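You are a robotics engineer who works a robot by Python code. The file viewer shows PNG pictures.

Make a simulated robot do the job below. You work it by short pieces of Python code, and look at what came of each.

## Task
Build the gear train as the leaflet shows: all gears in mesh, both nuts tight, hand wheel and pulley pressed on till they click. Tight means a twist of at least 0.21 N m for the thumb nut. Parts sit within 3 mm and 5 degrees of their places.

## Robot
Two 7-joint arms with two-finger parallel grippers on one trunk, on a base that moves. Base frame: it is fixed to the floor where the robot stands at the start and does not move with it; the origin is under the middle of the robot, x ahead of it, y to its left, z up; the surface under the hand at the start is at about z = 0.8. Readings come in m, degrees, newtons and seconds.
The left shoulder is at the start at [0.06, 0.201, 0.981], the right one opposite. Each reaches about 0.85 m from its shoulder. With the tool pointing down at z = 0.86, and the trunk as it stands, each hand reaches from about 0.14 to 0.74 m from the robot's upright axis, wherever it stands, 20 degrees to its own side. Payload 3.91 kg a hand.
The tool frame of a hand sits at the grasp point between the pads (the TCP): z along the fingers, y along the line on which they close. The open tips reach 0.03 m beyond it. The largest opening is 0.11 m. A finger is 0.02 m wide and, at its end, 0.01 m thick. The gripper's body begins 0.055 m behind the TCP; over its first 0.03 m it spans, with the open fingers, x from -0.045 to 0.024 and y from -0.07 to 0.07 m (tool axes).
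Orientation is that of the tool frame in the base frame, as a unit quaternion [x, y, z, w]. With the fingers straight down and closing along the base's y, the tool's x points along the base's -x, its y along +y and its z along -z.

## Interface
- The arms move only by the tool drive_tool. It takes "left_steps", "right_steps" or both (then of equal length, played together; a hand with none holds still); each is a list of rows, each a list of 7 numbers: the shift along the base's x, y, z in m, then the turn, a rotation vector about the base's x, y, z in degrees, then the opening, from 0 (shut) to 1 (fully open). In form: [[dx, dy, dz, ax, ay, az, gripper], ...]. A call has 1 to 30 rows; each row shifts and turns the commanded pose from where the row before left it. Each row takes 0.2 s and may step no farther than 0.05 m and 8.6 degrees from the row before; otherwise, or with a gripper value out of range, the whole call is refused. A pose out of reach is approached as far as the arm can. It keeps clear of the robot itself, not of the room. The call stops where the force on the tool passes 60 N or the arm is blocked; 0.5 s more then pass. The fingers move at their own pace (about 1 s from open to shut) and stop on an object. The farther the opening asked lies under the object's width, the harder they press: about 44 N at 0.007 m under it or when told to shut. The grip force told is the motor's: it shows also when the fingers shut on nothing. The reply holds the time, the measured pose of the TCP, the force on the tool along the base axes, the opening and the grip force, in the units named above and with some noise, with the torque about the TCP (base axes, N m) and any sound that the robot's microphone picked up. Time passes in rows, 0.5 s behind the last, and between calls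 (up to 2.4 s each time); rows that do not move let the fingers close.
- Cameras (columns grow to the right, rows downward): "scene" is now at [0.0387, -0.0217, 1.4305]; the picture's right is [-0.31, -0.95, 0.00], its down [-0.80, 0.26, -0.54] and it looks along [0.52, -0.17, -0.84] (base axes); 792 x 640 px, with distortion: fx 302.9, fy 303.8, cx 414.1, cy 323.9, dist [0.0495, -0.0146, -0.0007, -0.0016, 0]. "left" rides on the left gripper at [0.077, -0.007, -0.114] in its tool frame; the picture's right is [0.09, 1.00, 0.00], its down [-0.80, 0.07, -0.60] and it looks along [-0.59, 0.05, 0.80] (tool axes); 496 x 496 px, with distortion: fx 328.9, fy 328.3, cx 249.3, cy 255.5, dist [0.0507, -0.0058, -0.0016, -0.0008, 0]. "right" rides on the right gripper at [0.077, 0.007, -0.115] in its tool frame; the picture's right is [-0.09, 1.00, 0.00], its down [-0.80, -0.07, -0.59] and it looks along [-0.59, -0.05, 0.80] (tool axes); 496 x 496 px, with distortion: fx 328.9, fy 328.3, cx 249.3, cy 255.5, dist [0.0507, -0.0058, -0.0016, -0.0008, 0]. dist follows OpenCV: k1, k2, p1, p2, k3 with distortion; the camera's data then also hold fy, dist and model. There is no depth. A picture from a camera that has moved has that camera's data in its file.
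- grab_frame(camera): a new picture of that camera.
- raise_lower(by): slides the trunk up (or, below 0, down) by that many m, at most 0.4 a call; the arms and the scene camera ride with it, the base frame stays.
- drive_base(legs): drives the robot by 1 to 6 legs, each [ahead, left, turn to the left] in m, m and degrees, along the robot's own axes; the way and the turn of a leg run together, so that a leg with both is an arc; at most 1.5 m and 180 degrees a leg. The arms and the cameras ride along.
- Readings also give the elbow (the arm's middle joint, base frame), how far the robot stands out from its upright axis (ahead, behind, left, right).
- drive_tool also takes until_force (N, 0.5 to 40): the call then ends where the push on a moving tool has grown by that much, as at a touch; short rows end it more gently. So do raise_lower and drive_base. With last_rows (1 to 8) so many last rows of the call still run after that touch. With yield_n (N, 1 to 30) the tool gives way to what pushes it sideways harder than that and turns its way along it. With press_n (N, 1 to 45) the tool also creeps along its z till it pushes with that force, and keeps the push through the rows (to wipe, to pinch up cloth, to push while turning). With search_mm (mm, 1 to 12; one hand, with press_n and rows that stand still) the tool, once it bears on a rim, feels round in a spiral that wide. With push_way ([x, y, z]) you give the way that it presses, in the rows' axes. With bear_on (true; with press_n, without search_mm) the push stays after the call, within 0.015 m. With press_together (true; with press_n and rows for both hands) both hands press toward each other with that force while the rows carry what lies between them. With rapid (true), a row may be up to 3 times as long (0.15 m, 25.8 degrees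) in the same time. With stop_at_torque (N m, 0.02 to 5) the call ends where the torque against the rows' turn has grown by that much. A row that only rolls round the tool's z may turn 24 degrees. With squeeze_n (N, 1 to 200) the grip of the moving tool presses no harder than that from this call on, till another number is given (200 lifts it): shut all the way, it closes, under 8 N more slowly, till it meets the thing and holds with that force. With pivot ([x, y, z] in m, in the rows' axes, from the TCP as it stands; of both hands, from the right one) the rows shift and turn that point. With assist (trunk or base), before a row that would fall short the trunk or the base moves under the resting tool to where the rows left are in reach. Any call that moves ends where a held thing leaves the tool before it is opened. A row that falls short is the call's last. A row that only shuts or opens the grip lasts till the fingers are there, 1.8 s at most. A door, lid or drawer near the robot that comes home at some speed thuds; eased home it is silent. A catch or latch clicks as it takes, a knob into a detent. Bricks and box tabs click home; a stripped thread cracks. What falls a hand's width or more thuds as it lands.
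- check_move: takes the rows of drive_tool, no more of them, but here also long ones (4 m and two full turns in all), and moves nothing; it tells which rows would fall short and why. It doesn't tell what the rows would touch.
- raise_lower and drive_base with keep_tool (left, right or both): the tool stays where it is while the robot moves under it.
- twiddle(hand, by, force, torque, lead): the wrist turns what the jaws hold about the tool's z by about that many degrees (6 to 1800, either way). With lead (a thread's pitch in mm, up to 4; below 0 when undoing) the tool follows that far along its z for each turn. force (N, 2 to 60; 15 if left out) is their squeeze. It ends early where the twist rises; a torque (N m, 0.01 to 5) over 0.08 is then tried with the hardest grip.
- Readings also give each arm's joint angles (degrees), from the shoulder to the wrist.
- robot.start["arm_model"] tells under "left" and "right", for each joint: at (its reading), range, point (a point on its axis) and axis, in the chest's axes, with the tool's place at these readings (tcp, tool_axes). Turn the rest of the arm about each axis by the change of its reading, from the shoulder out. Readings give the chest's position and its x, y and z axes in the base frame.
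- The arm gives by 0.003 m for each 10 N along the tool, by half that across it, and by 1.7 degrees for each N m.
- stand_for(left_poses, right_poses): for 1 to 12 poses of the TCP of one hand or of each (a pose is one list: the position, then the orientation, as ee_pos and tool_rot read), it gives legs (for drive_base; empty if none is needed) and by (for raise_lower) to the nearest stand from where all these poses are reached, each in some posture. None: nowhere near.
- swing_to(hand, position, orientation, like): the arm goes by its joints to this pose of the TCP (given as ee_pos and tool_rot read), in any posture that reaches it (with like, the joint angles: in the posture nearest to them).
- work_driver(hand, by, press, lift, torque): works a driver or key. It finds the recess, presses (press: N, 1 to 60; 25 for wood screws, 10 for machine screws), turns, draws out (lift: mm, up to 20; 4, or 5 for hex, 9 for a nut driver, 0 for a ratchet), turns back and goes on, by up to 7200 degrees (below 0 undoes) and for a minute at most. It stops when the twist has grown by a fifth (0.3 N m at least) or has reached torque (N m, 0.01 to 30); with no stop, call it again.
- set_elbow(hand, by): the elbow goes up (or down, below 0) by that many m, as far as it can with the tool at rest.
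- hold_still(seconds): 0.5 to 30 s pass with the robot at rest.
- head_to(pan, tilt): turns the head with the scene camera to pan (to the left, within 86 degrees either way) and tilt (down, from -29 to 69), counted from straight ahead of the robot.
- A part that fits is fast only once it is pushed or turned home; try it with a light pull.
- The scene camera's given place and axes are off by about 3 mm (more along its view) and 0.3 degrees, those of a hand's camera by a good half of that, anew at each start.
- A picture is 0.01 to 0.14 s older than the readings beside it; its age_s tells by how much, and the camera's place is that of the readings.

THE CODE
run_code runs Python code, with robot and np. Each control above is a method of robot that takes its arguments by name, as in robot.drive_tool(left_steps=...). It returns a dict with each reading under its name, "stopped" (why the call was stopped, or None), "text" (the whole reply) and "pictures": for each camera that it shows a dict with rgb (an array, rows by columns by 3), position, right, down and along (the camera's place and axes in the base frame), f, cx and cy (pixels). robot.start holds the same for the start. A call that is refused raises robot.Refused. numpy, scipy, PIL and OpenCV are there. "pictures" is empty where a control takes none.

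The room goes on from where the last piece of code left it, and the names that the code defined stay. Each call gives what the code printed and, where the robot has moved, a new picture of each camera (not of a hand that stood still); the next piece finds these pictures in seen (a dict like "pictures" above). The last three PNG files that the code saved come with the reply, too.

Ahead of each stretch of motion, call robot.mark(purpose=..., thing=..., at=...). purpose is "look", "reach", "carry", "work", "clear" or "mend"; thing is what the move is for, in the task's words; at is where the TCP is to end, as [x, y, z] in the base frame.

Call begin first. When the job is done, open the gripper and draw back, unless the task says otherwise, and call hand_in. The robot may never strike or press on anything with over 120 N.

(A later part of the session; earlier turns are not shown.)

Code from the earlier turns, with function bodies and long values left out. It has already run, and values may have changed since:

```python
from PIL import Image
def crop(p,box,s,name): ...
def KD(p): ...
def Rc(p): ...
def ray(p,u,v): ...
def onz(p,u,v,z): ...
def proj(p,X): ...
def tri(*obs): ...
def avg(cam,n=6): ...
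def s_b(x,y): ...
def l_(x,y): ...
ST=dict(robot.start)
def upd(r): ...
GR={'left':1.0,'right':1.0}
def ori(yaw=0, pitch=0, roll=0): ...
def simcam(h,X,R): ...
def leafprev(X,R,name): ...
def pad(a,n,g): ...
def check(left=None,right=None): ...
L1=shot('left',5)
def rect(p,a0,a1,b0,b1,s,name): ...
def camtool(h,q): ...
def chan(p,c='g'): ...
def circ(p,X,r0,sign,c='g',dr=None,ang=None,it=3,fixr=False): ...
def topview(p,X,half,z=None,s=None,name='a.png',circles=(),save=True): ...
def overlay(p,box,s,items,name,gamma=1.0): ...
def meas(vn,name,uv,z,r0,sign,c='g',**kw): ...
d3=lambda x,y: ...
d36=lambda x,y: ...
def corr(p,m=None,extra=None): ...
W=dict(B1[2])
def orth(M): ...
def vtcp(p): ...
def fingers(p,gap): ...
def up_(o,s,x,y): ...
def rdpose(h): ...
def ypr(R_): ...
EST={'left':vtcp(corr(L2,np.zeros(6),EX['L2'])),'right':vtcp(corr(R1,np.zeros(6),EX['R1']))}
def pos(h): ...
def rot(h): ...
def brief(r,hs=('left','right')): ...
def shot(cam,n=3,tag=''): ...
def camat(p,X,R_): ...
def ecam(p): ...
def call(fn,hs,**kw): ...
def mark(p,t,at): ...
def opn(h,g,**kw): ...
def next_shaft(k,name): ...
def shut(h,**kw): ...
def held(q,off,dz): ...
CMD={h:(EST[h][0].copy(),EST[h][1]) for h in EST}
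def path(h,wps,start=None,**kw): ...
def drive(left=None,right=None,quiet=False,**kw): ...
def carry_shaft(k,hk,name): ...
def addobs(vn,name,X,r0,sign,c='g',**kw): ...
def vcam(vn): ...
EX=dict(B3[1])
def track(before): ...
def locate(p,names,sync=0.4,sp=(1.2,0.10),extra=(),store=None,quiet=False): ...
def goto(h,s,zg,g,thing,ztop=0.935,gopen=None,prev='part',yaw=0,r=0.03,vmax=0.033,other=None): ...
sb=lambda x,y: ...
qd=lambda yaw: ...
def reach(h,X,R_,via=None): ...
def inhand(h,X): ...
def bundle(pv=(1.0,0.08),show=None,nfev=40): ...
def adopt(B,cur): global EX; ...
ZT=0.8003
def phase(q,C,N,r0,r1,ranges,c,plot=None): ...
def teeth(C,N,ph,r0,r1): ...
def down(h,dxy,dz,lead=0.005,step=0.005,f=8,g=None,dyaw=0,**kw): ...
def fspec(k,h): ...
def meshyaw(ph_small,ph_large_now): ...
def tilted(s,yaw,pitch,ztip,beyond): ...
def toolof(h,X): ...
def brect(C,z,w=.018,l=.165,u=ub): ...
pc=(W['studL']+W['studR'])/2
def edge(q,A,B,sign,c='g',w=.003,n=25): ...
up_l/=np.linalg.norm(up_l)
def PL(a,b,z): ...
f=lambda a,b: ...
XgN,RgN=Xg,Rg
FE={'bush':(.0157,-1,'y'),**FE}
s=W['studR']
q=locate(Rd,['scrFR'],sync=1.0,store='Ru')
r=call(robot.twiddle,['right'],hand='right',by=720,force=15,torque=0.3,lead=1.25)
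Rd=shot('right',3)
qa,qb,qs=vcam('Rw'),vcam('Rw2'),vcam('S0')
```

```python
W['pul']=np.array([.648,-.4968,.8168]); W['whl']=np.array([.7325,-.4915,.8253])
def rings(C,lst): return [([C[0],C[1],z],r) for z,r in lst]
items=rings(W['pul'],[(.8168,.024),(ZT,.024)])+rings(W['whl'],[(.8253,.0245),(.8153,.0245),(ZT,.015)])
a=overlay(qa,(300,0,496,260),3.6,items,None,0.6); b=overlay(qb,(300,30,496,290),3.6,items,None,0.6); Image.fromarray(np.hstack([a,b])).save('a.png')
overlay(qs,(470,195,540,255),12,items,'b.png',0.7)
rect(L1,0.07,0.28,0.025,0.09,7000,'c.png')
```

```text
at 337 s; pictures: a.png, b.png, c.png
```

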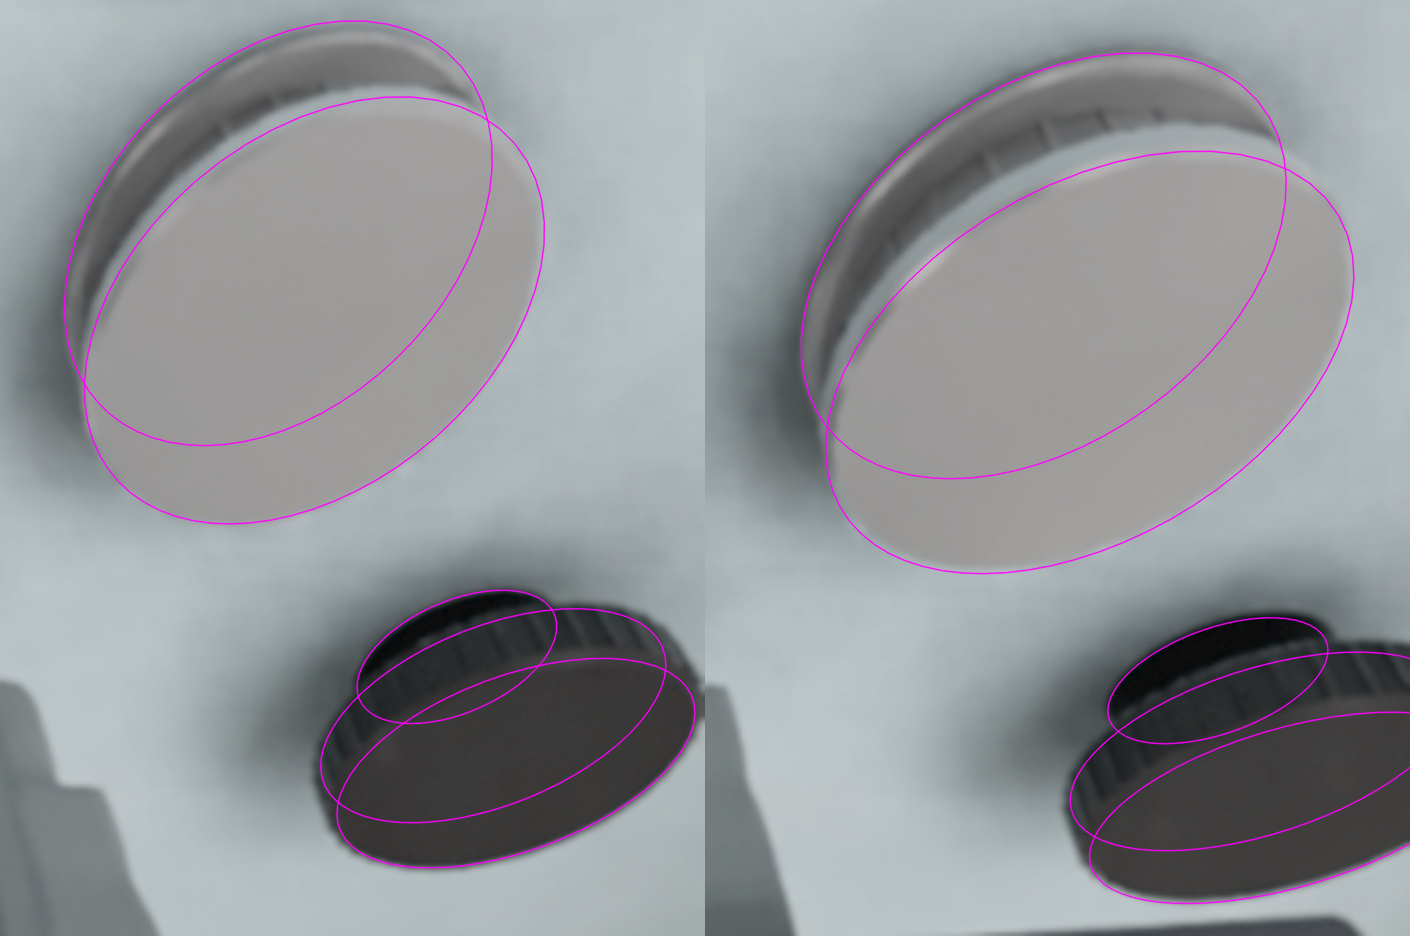

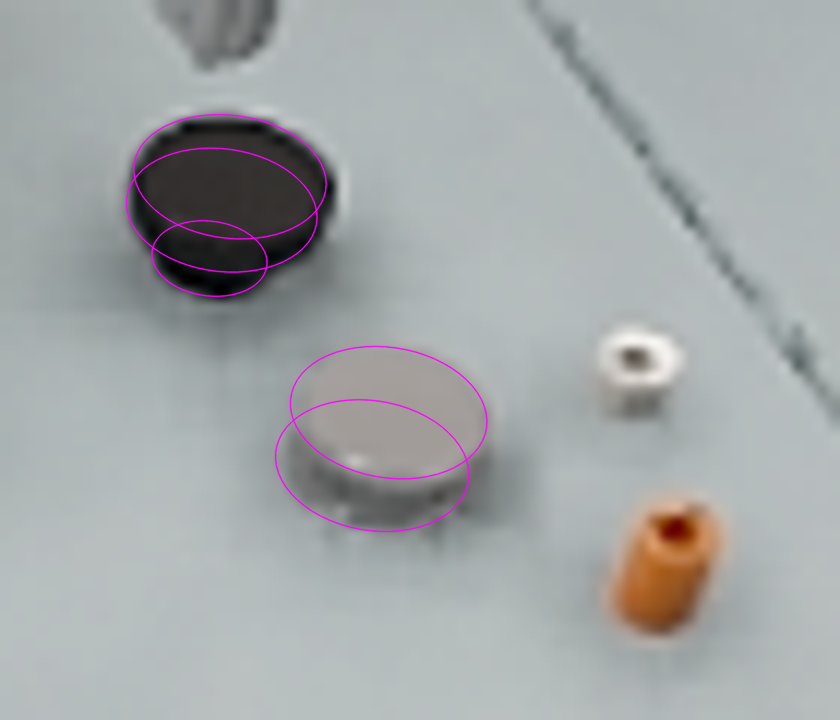

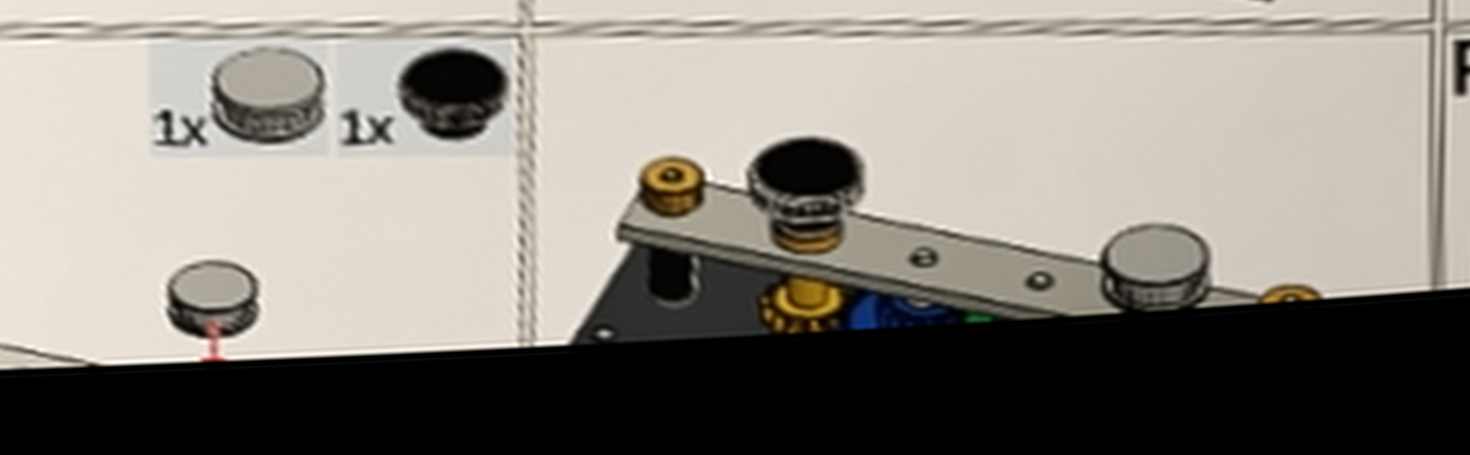

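```python
print(pos('left'),ypr(rot('left')),pos('right'),ypr(rot('right')),GR)
print({k:np.round(v,4).tolist() for k,v in W.items()})
```

```text
[0.731  0.1444 0.8706] [ -4.38 -14.84  -0.01] [ 0.3727 -0.3001  0.9064] [-42.2  -0.    0. ] {'left': np.float64(0.42), 'right': 0.38727272727272727}
{'blue': [0.3454, 0.2324, 0.827], 'brH1': [0.5837, -0.0726, 0.823], 'brH2': [0.582, -0.1288, 0.8231], 'brH3': [0.5804, -0.185, 0.823], 'brH4': [0.5786, -0.2412, 0.823], 'brH5': [0.5765, -0.3068, 0.823], 'green': [0.4558, -0.4908, 0.8256], 'hole1': [0.3791, -0.0661, 0.8205], 'hole2': [0.3773, -0.1224, 0.8205], 'hole3': [0.3756, -0.1786, 0.8205], 'hole4': [0.3738, -0.2349, 0.8205], 'nut1': [0.4582, -0.1155, 0.8169], 'nut2': [0.7343, 0.1435, 0.8169], 'redtop': [0.5516, 0.0985, 0.8491], 'scrFL': [0.4245, 0.0161, 0.8233], 'scrFR': [0.4142, -0.3199, 0.8232], 'scrNL': [0.3385, 0.0187, 0.8232], 'scrNR': [0.3283, -0.3172, 0.8232], 'sh1': [0.5136, -0.0797, 0.8695], 'sh2': [0.5121, -0.1297, 0.8695], 'sh3': [0.5106, -0.1797, 0.8694], 'sh4': [0.5089, -0.2295, 0.8695], 'white1': [0.3591, 0.1056, 0.8131], 'ps1': [0.3797, -0.0656, 0.8701], 'ps2': [0.378, -0.122, 0.8701], 'ps3': [0.3757, -0.1785, 0.8701], 'studL': [0.381, -0.0004, 0.8864], 'studR': [0.3716, -0.3005, 0.8864], 'slv2': [0.3005, 0.0308, 0.841], 'slv1': [0.4455, 0.1635, 0.841], 'ps4': [0.373, -0.2345, 0.8727], 'shp1': [0.3791, -0.0661, 0.8695], 'shp2': [0.3773, -0.1224, 0.8695], 'shp3': [0.3756, -0.1786, 0.8695], 'shp4': [0.3738, -0.2349, 0.8695], 'pin': [0.2594, -0.5664, 0.8735], 'bush1': [0.2794, -0.4329, 0.8172], 'bush2': [0.2648, -0.498, 0.8172], 'brH0': [0.5858, -0.0068, 0.823], 'orange': [0.58, -0.5369, 0.8263], 'white2': [0.6495, -0.567, 0.8131], 'rk1': [0.5136, -0.0797, 0.8207], 'rk2': [0.5121, -0.1297, 0.8207], 'rk3': [0.5106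, -0.1797, 0.8207], 'rk4': [0.5089, -0.2295, 0.8207], 'shb2': [0.3772, -0.1223, 0.869], 'pul': [0.648, -0.4968, 0.8168], 'whl': [0.7325, -0.4915, 0.8253]}
at 337 s; pictures: none, as the robot has not moved
```

```python
S=shot('scene',3); Lq=shot('left',3)
crop(S,(0,0,792,640),1.5,'s.png'); crop(Lq,(0,0,496,496),2,'l.png')
```

```text
   cam-tcp [0.7303 0.1441 0.8702] [ -4.25 -14.95   0.03] | minus est [-0.6 -0.3 -0.3] | minus read [-0.9 -0.1  1. ]
at 337 s; pictures: s.png, l.png
```

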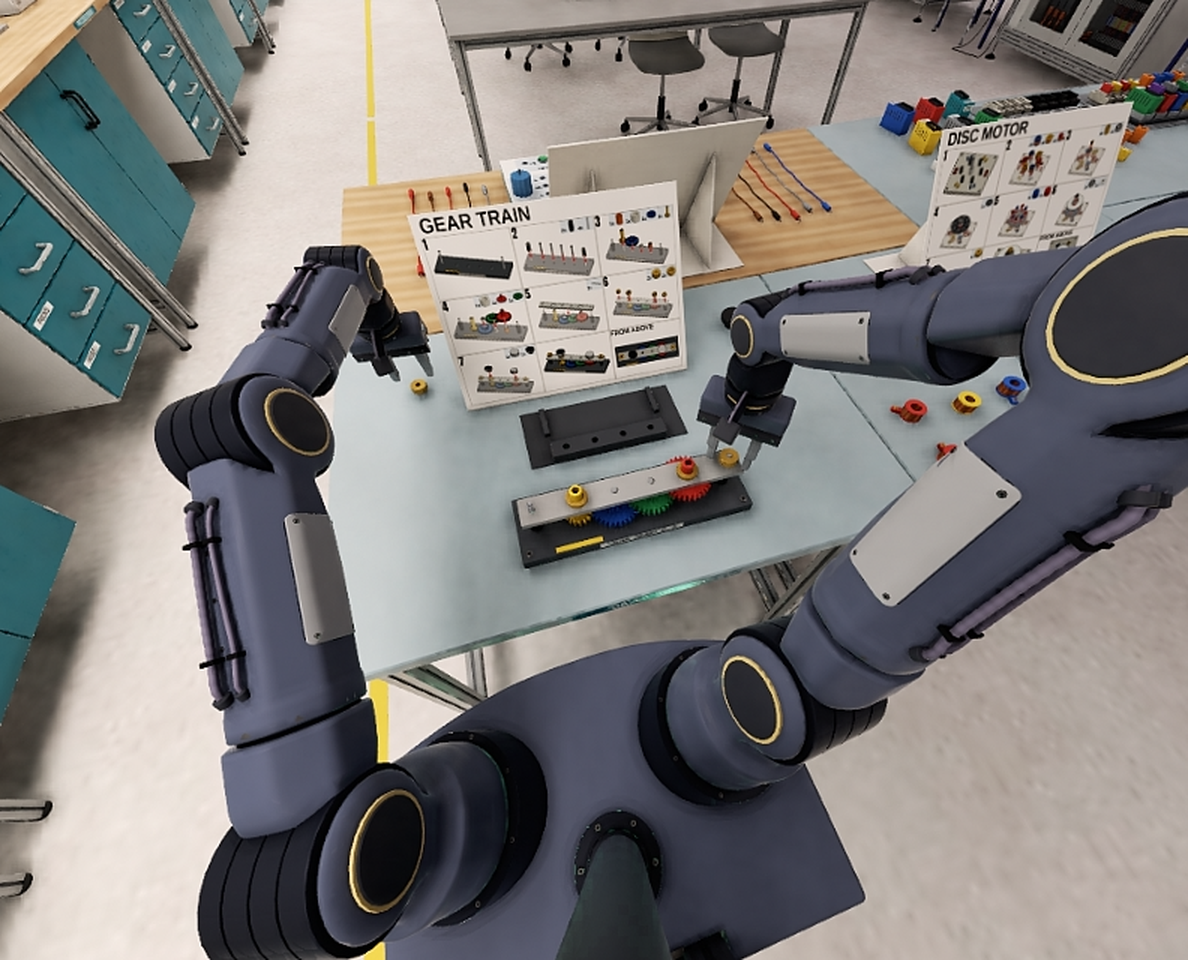

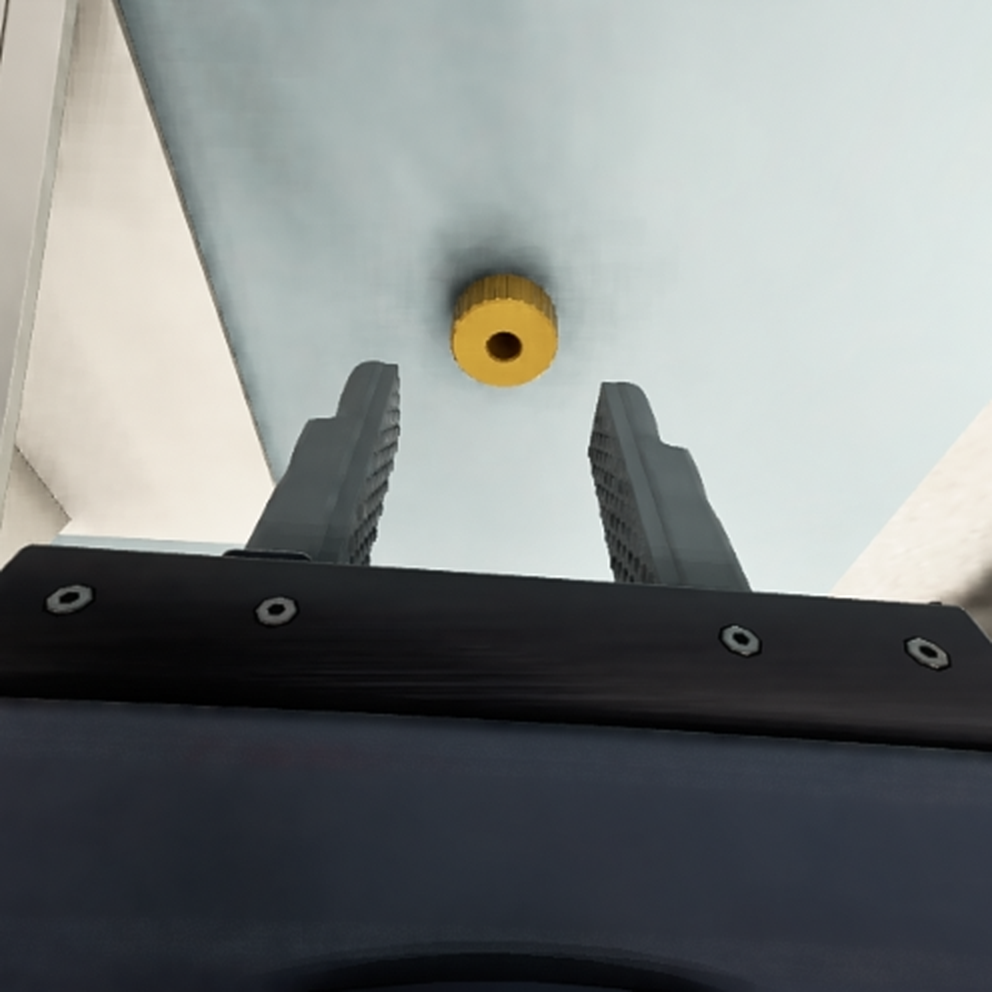

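```python
q=ecam(Lq)
C,r_,e_=circ(q,W['nut2'],0.0046,+1,'R',dr=0.002); print('bore',C,r_,e_)
C2,r_,e_=circ(q,W['nut2'],0.014,+1,'b',dr=0.002,ang=np.arange(-80,81,4)); print('rim',C2,r_,e_)
print(XgN,ypr(RgN),CMD['left'][0],ypr(CMD['left'][1]))
for yaw,pit in [(-23,0),(-23,5),(-23,8),(-23,10),(-30,5),(-35,0)]:
    X,R_=tilted(W['pul'],yaw,pit,0.8045,0.002)
    print(yaw,pit,np.round(X,4),reach('right',X,R_)[:260])
for yaw,pit in [(-23,15),(-23,20),(-23,25),(-23,30)]:
    X,R_=tilted(W['whl'],yaw,pit,0.812,0.004)
    print(yaw,pit,np.round(X,4),reach('right',X,R_)[:400])
print(ST['text'])
```

```text
bore [0.7385 0.1447 0.8169] 0.004778706168921838 0.1720535638949795
rim [0.7382 0.1447 0.8169] 0.01393245301542775 0.05509959035158169
[0.7295 0.1438 0.8348] [ -4. -15.   0.] [0.7295 0.1438 0.8698] [ -4. -15.  -0.]
-23 0 [ 0.6498 -0.4976  0.8345] right hand would fall short: row 1, 2 (row 1: joint 4 at its end (1 is at the shoulder); short by 0.03 m and 2.0 degrees; no clear posture reaches the last pose from here; it does with the base 0.1 m ahead and 0.0 to the left; it does with the tool turned by [
-23 5 [ 0.6474 -0.4966  0.8344] right hand would fall short: row 1 (row 1: joint 4 at its end (1 is at the shoulder); short by 0.01 m and 1.0 degrees; another posture of the arm reaches the last pose; with assist the robot looks for a place from which the rows are in reach)
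-23 8 [ 0.646  -0.496   0.8342] every row is in reach
-23 10 [ 0.645  -0.4955  0.834 ] every row is in reach
-30 5 [ 0.6475 -0.4965  0.8344] right hand would fall short: row 1 (row 1: joint 4 at its end (1 is at the shoulder); short by 0.01 m and 0.0 degrees; another posture of the arm reaches the last pose; with assist the robot looks for a place from which the rows are in reach)
-35 0 [ 0.6496 -0.4979  0.8345] right hand would fall short: row 1, 2 (row 1: joint 4 at its end (1 is at the shoulder); short by 0.03 m and 1.0 degrees; no clear posture reaches the last pose from here; it does with the base 0.1 m ahead and 0.0 to the left; it does with the tool turned by [
-23 15 [ 0.729 -0.49   0.841] right hand would fall short: row 1, 2 (row 1: joint 4 at its end (1 is at the shoulder); short by 0.05 m and 3.0 degrees; no clear posture reaches the last pose from here; it does with the base 0.1 m ahead and 0.0 to the left; it does with the tool turned by [-12.0, -28.0, 0.0] degrees about the base axes; with assist the robot looks for a place from which the rows are in reach)
-23 20 [ 0.7267 -0.4891  0.8402] right hand would fall short: row 1, 2 (row 1: joint 4 at its end (1 is at the shoulder); short by 0.028 m and 2.0 degrees; no clear posture reaches the last pose from here; it does with the base 0.1 m ahead and 0.0 to the left; it does with the tool turned by [10.0, -27.0, 7.0] degrees about the base axes; with assist the robot looks for a place from which the rows are in reach)
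-23 25 [ 0.7245 -0.4881  0.8392] every row is in reach
-23 30 [ 0.7224 -0.4872  0.838 ] every row is in reach
time: 337.4
left_ee_pos: [0.7312, 0.1442, 0.8692]
left_tool_rot: [0.038, 0.991, -0.005, 0.129]
left_force: [-0.2, 0.5, 0.0]
left_mean force: [-0.15, -0.2, 0.12]
left_moment: [0.06, -0.03, 0.04]
left_finger_gap: 0.0467
left_grip_force: 0.0
left_joint angles: [-8.4, 68.4, -3.6, 32.9, -18.3, 66.6, 6.1]
left_elbow: [0.3714, 0.1978, 1.1128]
right_ee_pos: [0.3724, -0.301, 0.9059]
right_tool_rot: [0.36, 0.933, 0.0, 0.0]
right_force: [0.7, 0.4, 0.2]
right_mean force: [-0.04, 0.32, -0.29]
right_moment: [0.02, 0.02, 0.02]
right_finger_gap: 0.0426
right_grip_force: 0.0
right_joint angles: [-1.8, 9.8, -11.9, 115.0, -22.1, 53.9, 45.3]
right_elbow: [0.1184, -0.3128, 1.2932]
trunk travel left (down, up): [-0.425, 0.165]
robot x, y, heading: [0.0012, 0.0001, 0.1]
stands out: [0.76, 0.287, 0.287, 0.377]
chest position: [0.002, 0.0004, 0.9816]
chest axes: [[1.0, 0.0, -0.0023], [0.0, 1.0, 0.0005], [0.0023, -0.0005, 1.0]]
head pan, tilt: [-17.9, 57.0]
fingers rolled: 240.0
strokes: 4
stopped: the twist at the wrist rose to the torque asked for
at 337 s; pictures: scene
```

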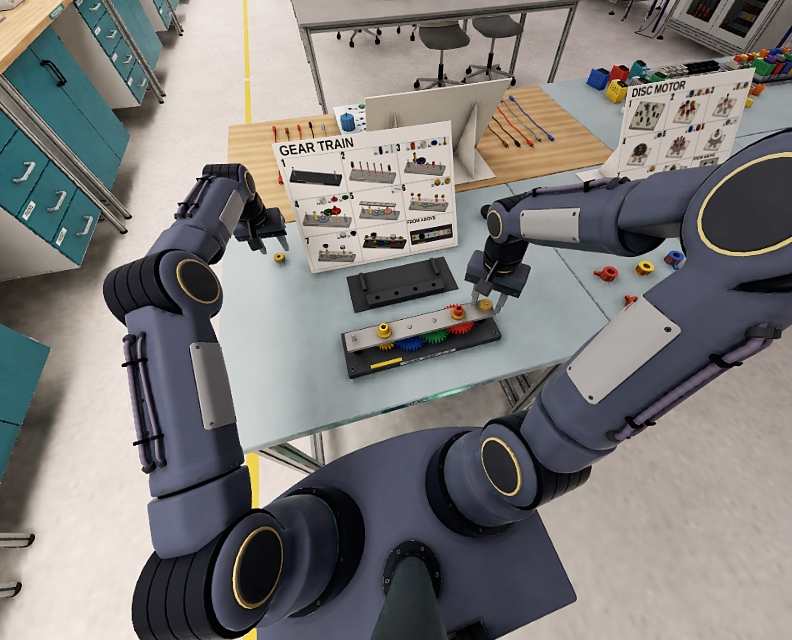

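```python
q0=vcam('Ln2')
print(circ(q0,[0.738,0.1447,0.8169],0.0046,+1,'R',dr=0.002), circ(q0,[0.738,0.1447,0.8169],0.014,+1,'b',dr=0.002,ang=np.arange(-80,81,4)))
W['nut2']=np.array([0.7383,0.1447,0.8169])
XgN,RgN=tilted(W['nut2'],-4,15,0.8060,0.002); print(XgN)
print('tool of nut top now',toolof('left',W['nut2'])*1000)
rowsL=path('left',[(XgN,RgN,0.42)],vmax=0.012)
check(left=rowsL)
Xp,Rp=tilted(W['pul'],-23,10,0.8050,0.0015)
c=CMD['right'][0]; print(c, ypr(CMD['right'][1]))
rowsR=path('right',[([c[0],c[1],0.955],None,GR['right']),([Xp[0]-0.01,Xp[1]+0.004,0.93],Rp,0.62),([Xp[0],Xp[1],0.875],Rp,0.62)],r=0.03,vmax=0.033)
check(right=rowsR)
print(np.round(np.array(rowsR),4))
overlay(q,(190,110,320,220),7,rings(W['nut2'],[(0.8169,0.014),(0.8169,0.0046),(0.8059,0.014)]),'l.png')
```

```text
(array([0.7382, 0.1447, 0.8169]), np.float64(0.004442807208215915), 0.16765832475993717) (array([0.738 , 0.1446, 0.8169]), np.float64(0.014016432710379044), 0.05668483720588627)
[0.7325 0.1451 0.835 ]
tool of nut top now [ 6.7035  0.9056 53.7394]
5 rows: every row is in reach
[ 0.3727 -0.3001  0.9064] [-42.2  -0.    0. ]
16 rows: every row is in reach
[[ 0.      0.      0.0149  0.      0.      0.      0.3873]
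 [ 0.0021 -0.0015  0.0225  0.      0.      0.      0.3873]
 [ 0.0153 -0.0112  0.0094 -0.3585 -0.5605  1.2684  0.4027]
 [ 0.024  -0.0175 -0.0022 -0.4968 -0.7768  1.7578  0.424 ]
 [ 0.024  -0.0176 -0.0023 -0.4968 -0.7768  1.7578  0.4454]
 [ 0.024  -0.0176 -0.0023 -0.4968 -0.7768  1.7578  0.4668]
 [ 0.024  -0.0176 -0.0023 -0.4968 -0.7768  1.7578  0.4881]
 [ 0.024  -0.0176 -0.0023 -0.4968 -0.7768  1.7578  0.5095]
 [ 0.024  -0.0176 -0.0023 -0.4968 -0.7768  1.7578  0.5309]
 [ 0.024  -0.0176 -0.0023 -0.4968 -0.7768  1.7578  0.5522]
 [ 0.024  -0.0176 -0.0023 -0.4968 -0.7768  1.7578  0.5736]
 [ 0.024  -0.0176 -0.0023 -0.4968 -0.7768  1.7578  0.5949]
 [ 0.0211 -0.0151 -0.0065 -0.4968 -0.7768  1.7578  0.6163]
 [ 0.0114 -0.0072 -0.0205 -0.0859 -0.1343  0.304   0.62  ]
 [ 0.0038 -0.0015 -0.0204  0.      0.      0.      0.62  ]
 [ 0.0019 -0.0007 -0.0103  0.      0.      0.      0.62  ]]
at 337 s; pictures: scene, l.png
```

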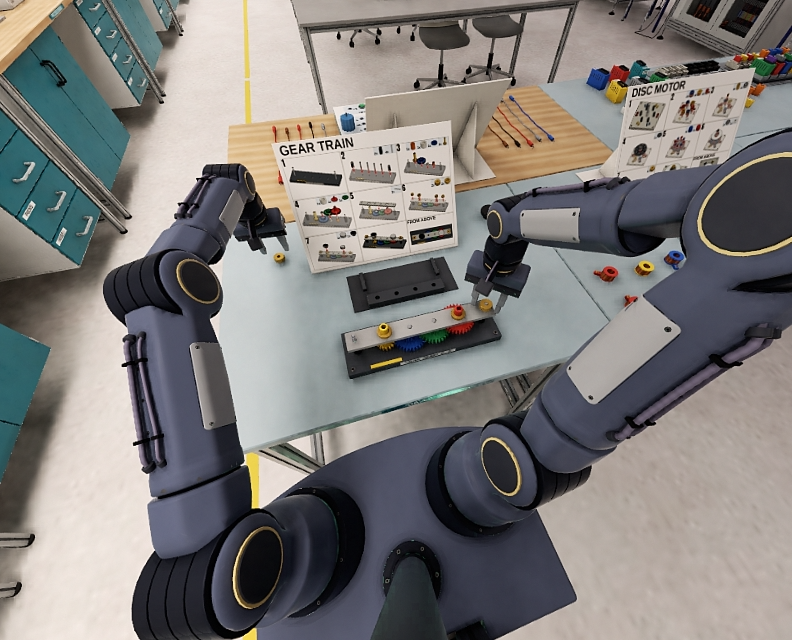

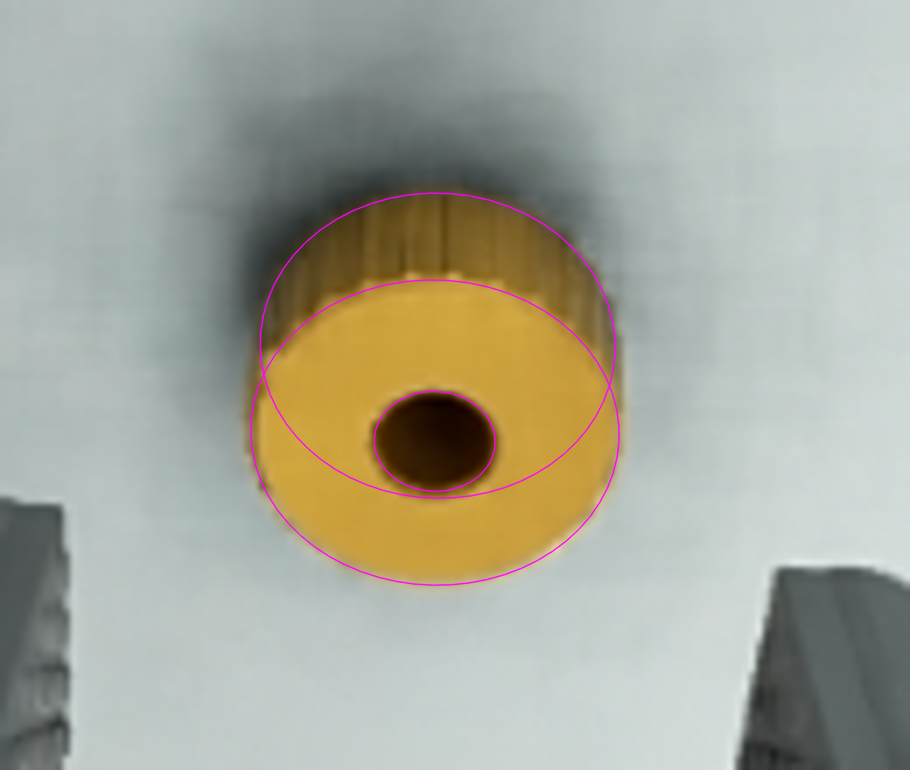

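```python
mark('clear','thumb nut',[Xp[0],Xp[1],0.875])
r=drive(right=rowsR)
mark('reach','thumb nut',XgN)
r=drive(left=rowsL,until_force=8)
Lg=shot('left',3); Rp1=shot('right',3)
q=ecam(Lg)
C,r_,e_=circ(q,W['nut2'],0.0046,+1,'R',dr=0.002); print('bore',C,r_,e_, toolof('left',C)*1000)
crop(Lg,(100,100,400,350),3,'l.png'); crop(Rp1,(0,0,496,330),2,'r.png')
```

```text
cmd [ 271.9 -195.3  -31.4] read [ 271.9 -196.7  -32.9] est [ 0.6448 -0.4967  0.8734] [-22.84 -10.04   0.15] CMD [ 0.6446 -0.4954  0.875 ] [-23. -10.   0.]
right t 341.1 pos [0.6443, -0.4977, 0.873] ypr [-22.84 -10.04   0.15] F [0.5, -0.8, 0.0] M [-0.01, 0.02, 0.02] gap 0.0674 gf 0.0
   cmd [  3.1   1.3 -34.8] read [  0.9   0.6 -34.8] est [0.732  0.1446 0.8361] [ -4.38 -14.83  -0.01] CMD [0.7325 0.1451 0.835 ] [ -4. -15.   0.]
left t 343.0 pos [0.7322, 0.1445, 0.8347] ypr [ -4.39 -14.83  -0.01] F [0.5, -0.5, -0.5] M [0.0, 0.01, 0.03] gap 0.0467 gf 0.1
   cam-tcp [0.7329 0.1437 0.8359] [ -4.13 -14.9   -0.05] | minus est [ 0.9 -0.9 -0.1] | minus read [ 0.7 -0.8  1.2]
   cam-tcp [ 0.644  -0.4977  0.8725] [-22.75 -10.11   0.05] | minus est [-0.6 -0.9 -0.7] | minus read [-0.1  0.1 -0.3]
bore [0.7371 0.1444 0.8169] 0.004852487181249639 0.19880935586687537 [-0.089   0.1751 19.8368]
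at 343 s; pictures: scene, right, left, l.png, r.png
```

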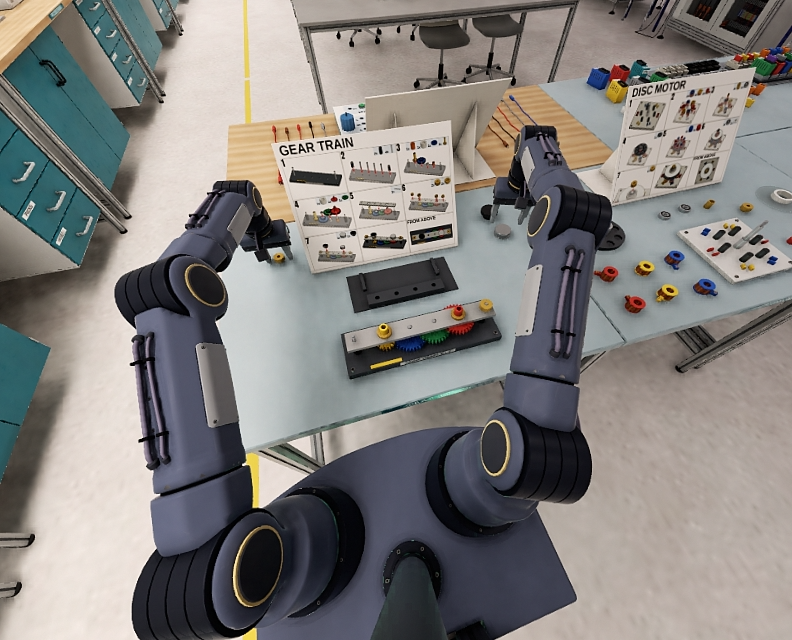

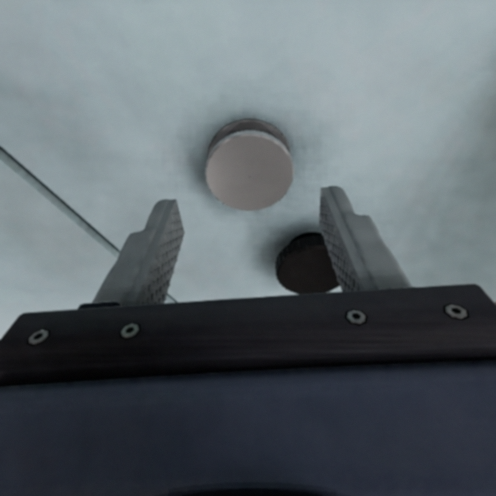

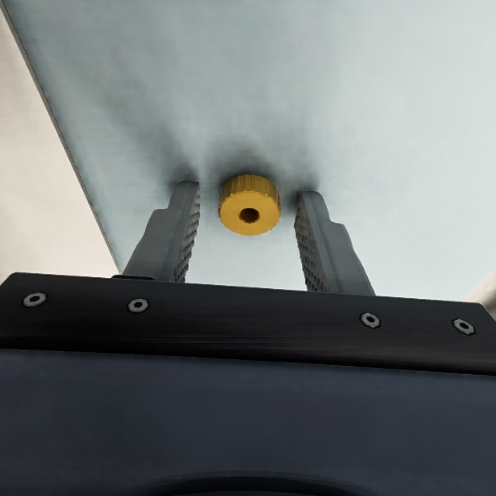

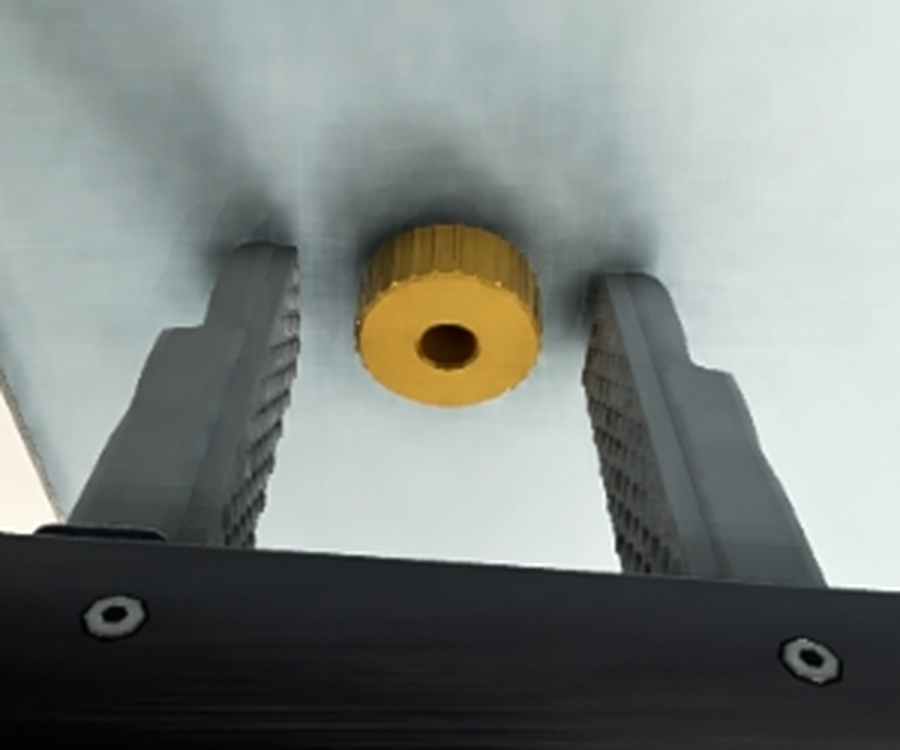

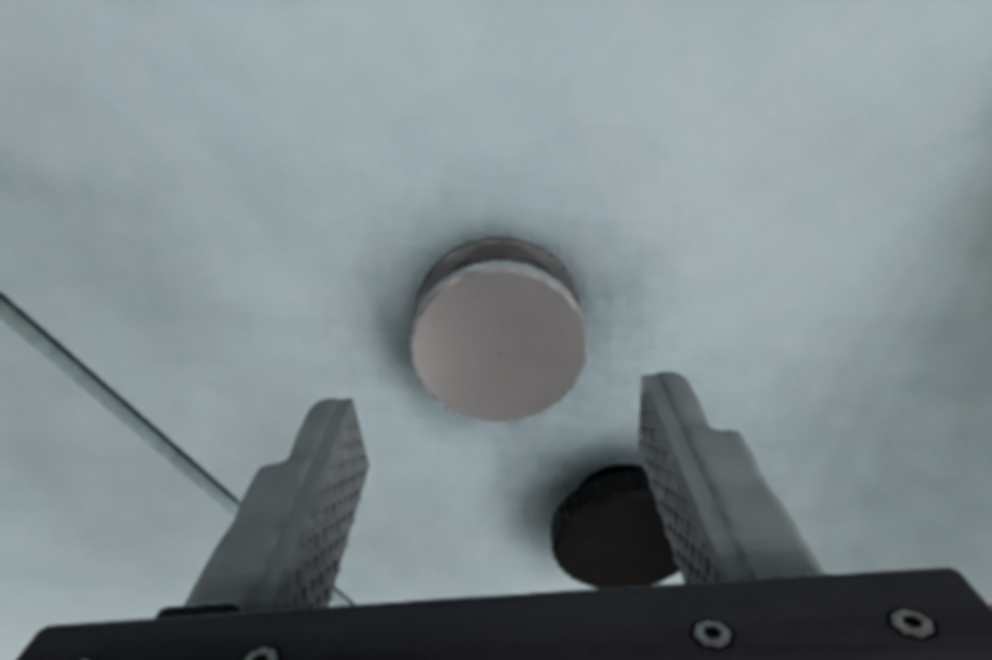

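```python
shut('left')
Lh=shot('left',4); q=ecam(Lh)
C,r_,e_=circ(q,[0.7371,0.1444,0.8169],0.0046,+1,'R',dr=0.002); print('bore',C,r_,e_, toolof('left',C)*1000)
C2,r2,e2=circ(q,C,0.014,+1,'b',dr=0.002,ang=np.arange(-60,61,4),fixr=True); print('rim',C2,r2,e2, toolof('left',C2)*1000)
tN=toolof('left',(C+C2)/2); RN=rot('left')
Sq=corr(shot('scene',1),None,EX['S0'])
print('leaflet corners',onz(Sq,312,273,ZT),onz(Sq,458,245,ZT))
overlay(q,(190,150,320,260),7,rings(C,[(0.8169,0.014),(0.8169,0.0046),(0.8059,0.014)]),'l.png')
print(FE)
```

```text
left t 344.2 pos [0.7328, 0.143, 0.8331] ypr [ -4.29 -14.83   0.1 ] F [0.17, 0.13, -0.17] M [-0.01, -0.01, -0.01] gap 0.027 gf 43.6
   cam-tcp [0.7333 0.1436 0.8363] [ -4.19 -14.8    0.08] | minus est [0.7 0.4 1.8] | minus read [0.5 0.6 3.2]
bore [0.7355 0.1428 0.8169] 0.0047304093000707995 0.22817530816408563 [ 1.6335 -0.1736 17.7244]
rim [0.7347 0.1427 0.8169] 0.014 0.11188239120479979 [ 2.3898 -0.2655 17.524 ]
leaflet corners [0.6637 0.0668 0.8003] [ 0.6422 -0.356   0.8003]
{'bush': (0.0157, -1, 'y'), 'rk': (0.0059, 1, 'g'), 'stud': (0.0028, -1, 'g'), 'ps': (0.0036, -1, 'g'), 'hole': (0.0051, 1, 'g'), 'scr': (0.0024, 1, 'g'), 'nut': (0.0139, -1, 'y'), 'brH1': (0.0118, 1, 'g'), 'brH4': (0.0118, 1, 'g'), 'brH5': (0.0044, 1, 'g'), 'brH0': (0.0044, 1, 'g'), 'brH': (0.0054, 1, 'g'), 'sh': (0.005, -1, 'g')}
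at 344 s; pictures: scene, left, l.png
```

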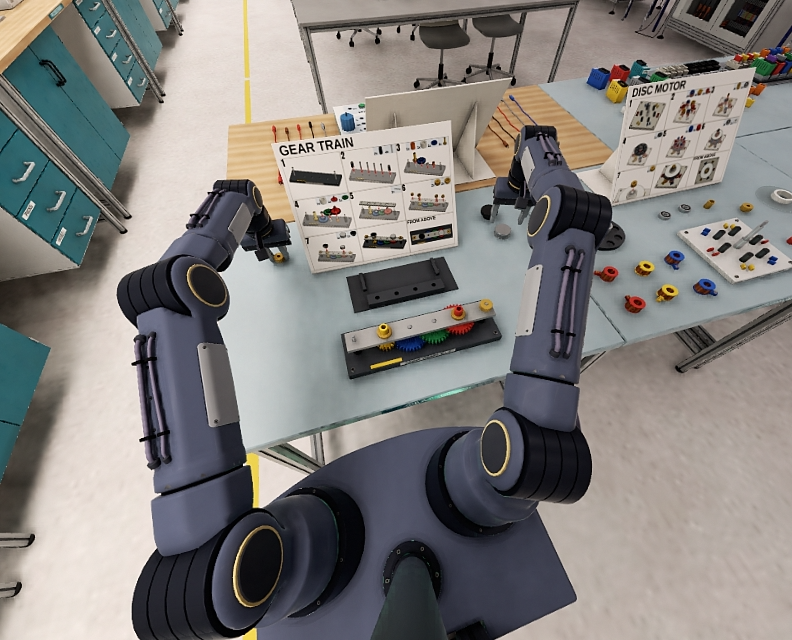

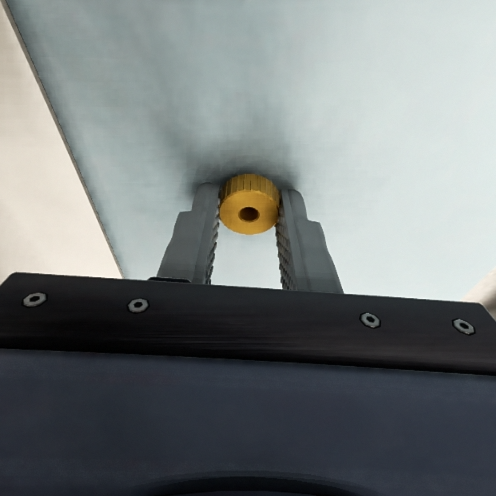

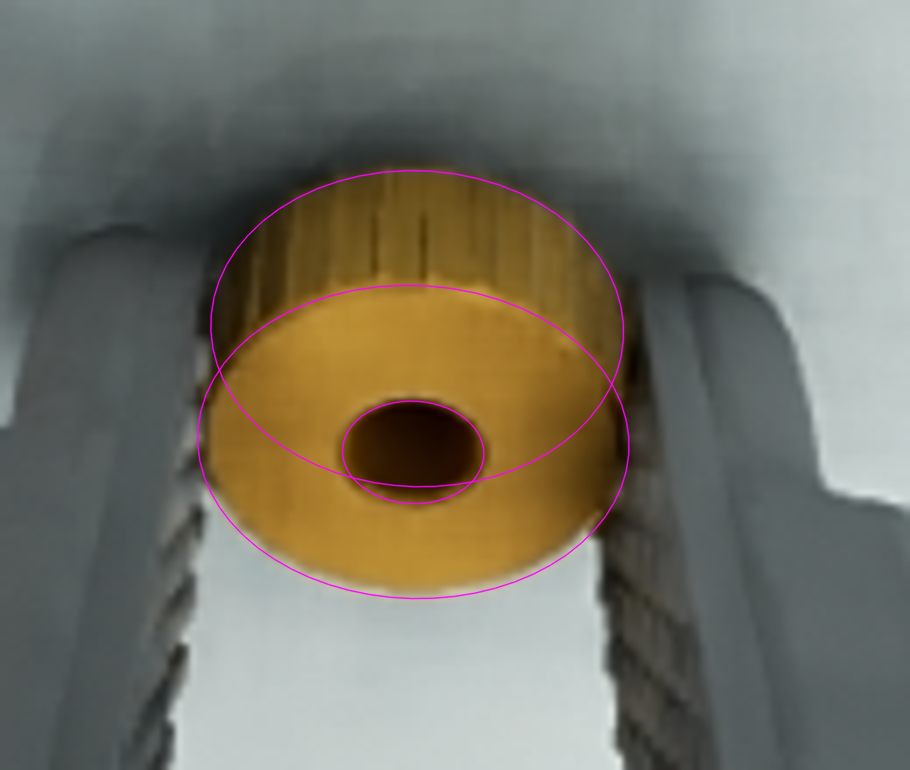

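```python
Lh['est']=Lg['est']; EST['left']=Lg['est']; q=ecam(Lh)
C,r_,e_=circ(q,[0.7371,0.1444,0.8169],0.0046,+1,'R',dr=0.002); print('bore',C,r_,e_, toolof('left',C)*1000)
C2,r2,e2=circ(q,C,0.014,+1,'b',dr=0.002,ang=np.arange(-60,61,4),fixr=True); print('rim',C2,r2,e2, toolof('left',C2)*1000)
tN=toolof('left',(C+C2)/2); RN=rot('left'); print(tN*1000)
Rh=ori(-4,15)
top=np.array([W['studL'][0],W['studL'][1],0.8864+0.0166+0.008])
Xh=top-Rh.apply(tN); print(Xh)
c=CMD['left'][0]
rows=path('left',[([c[0]-0.004,c[1],0.875],None,0),([0.58,0.135,0.945],Rh,0),([Xh[0]+0.005,Xh[1]+0.004,0.95],Rh,0),(Xh,Rh,0)],r=0.04,vmax=0.033)
print(np.round(np.array(rows),4)); check(left=rows)
```

```text
bore [0.7365 0.1442 0.8169] 0.004799886613482899 0.2307743591686257 [ 0.5443 -0.0859 19.6691]
rim [0.7359 0.1441 0.8169] 0.014 0.0992063128424371 [ 1.0822 -0.1992 19.5266]
[ 0.8132 -0.1426 19.5979]
[0.3767 0.     0.9301]
[[-0.0015  0.      0.015   0.      0.      0.      0.    ]
 [-0.0067 -0.0003  0.0225  0.      0.      0.      0.    ]
 [-0.0233 -0.0016  0.0156  0.      0.      0.      0.    ]
 [-0.0272 -0.0018  0.0128  0.      0.      0.      0.    ]
 [-0.0272 -0.0018  0.0128  0.      0.      0.      0.    ]
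 [-0.0272 -0.0018  0.0128  0.      0.      0.      0.    ]
 [-0.0269 -0.004   0.0111  0.      0.      0.      0.    ]
 [-0.0261 -0.0095  0.0065  0.      0.      0.      0.    ]
 [-0.0253 -0.0149  0.002   0.      0.      0.      0.    ]
 [-0.0251 -0.0166  0.0006  0.      0.      0.      0.    ]
 [-0.0251 -0.0166  0.0006  0.      0.      0.      0.    ]
 [-0.0251 -0.0166  0.0006  0.      0.      0.      0.    ]
 [-0.0251 -0.0166  0.0006  0.      0.      0.      0.    ]
 [-0.0251 -0.0166  0.0006  0.      0.      0.      0.    ]
 [-0.0251 -0.0166  0.0006  0.      0.      0.      0.    ]
 [-0.0114 -0.0079 -0.0096  0.      0.      0.      0.    ]
 [-0.0025 -0.002  -0.01    0.      0.      0.      0.    ]]
17 rows: every row is in reach
at 344 s; pictures: scene
```

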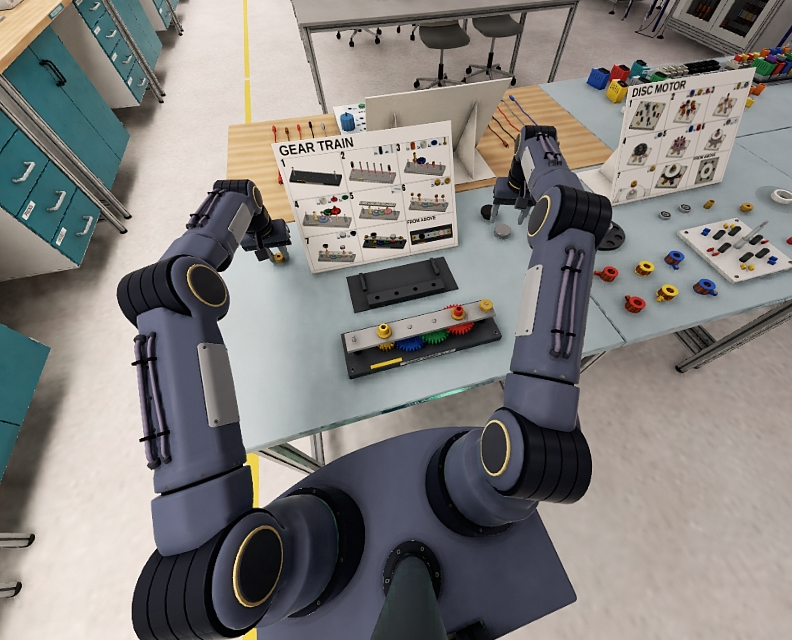

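```python
mark('carry','thumb nut',[Xh[0],Xh[1],Xh[2]-0.0217])
r=drive(left=rows)
Lh2=shot('left',4)
q=locate(Lh2,['studL','scrNL','scrFL','hole1'][:3],store='Ln2h')
X,R_=q['tool']; Ct=X+R_.apply(tN); ax=(R_*RN.inv()).apply([0,0,1]); Cb=Ct-0.0166*ax
print('nut top',Ct,'bottom',Cb,'axis',ax,'off mm',(W['studL']-Cb)*1000)
Cc,r_,e_=circ(q,Ct,0.0046,+1,'R',dr=0.002); print('bore seen',Cc,r_,e_,(Cc-Ct)*1000)
overlay(q,(130,60,370,280),4,rings(Ct,[(Ct[2],0.014),(Ct[2],0.0046),(Ct[2]-.011,0.014)])+rings(W['studL'],[(0.8864,0.0028),(0.869,0.004)])+rings(W['scrNL'],[(0.8232,0.0024)]),'l.png')
```

```text
cmd [-355.8 -145.1   95.2] read [-355.4 -142.    96.4] est [0.3771 0.0014 0.9312] [ -4.31 -14.83   0.08] CMD [0.3767 0.     0.9301] [ -4. -15.   0.]
left t 348.0 pos [0.3774, 0.001, 0.9295] ypr [ -4.29 -14.83   0.1 ] F [-0.6, 0.0, -1.2] M [0.01, 0.01, 0.01] gap 0.027 gf 44.5
   cam-tcp [ 0.3777 -0.0001  0.9318] [ -4.06 -14.75   0.02] | minus est [ 0.7 -1.5  0.6] | minus read [ 0.3 -1.1  2.3]
    rejected scrFL 1.86 0.18
     studL r2.36 f0.16 [0.07 0.19] | scrNL r2.59 f0.08 [-0.1  -0.16]
    pose corr [-0.85 -0.91  1.93 -0.03  0.03  0.03] -> [0.3762 0.0005 0.9331] [ -4.27 -14.8    0.04]
nut top [0.3804 0.     0.9139] bottom [0.3804 0.     0.8973] axis [ 0.0006 -0.0008  1.    ] off mm [  0.5646  -0.4678 -10.8956]
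bore seen [0.3808 0.     0.9139] 0.004864773041653067 0.17517262236160716 [ 0.378  -0.0103  0.    ]
at 348 s; pictures: scene, left, l.png
```

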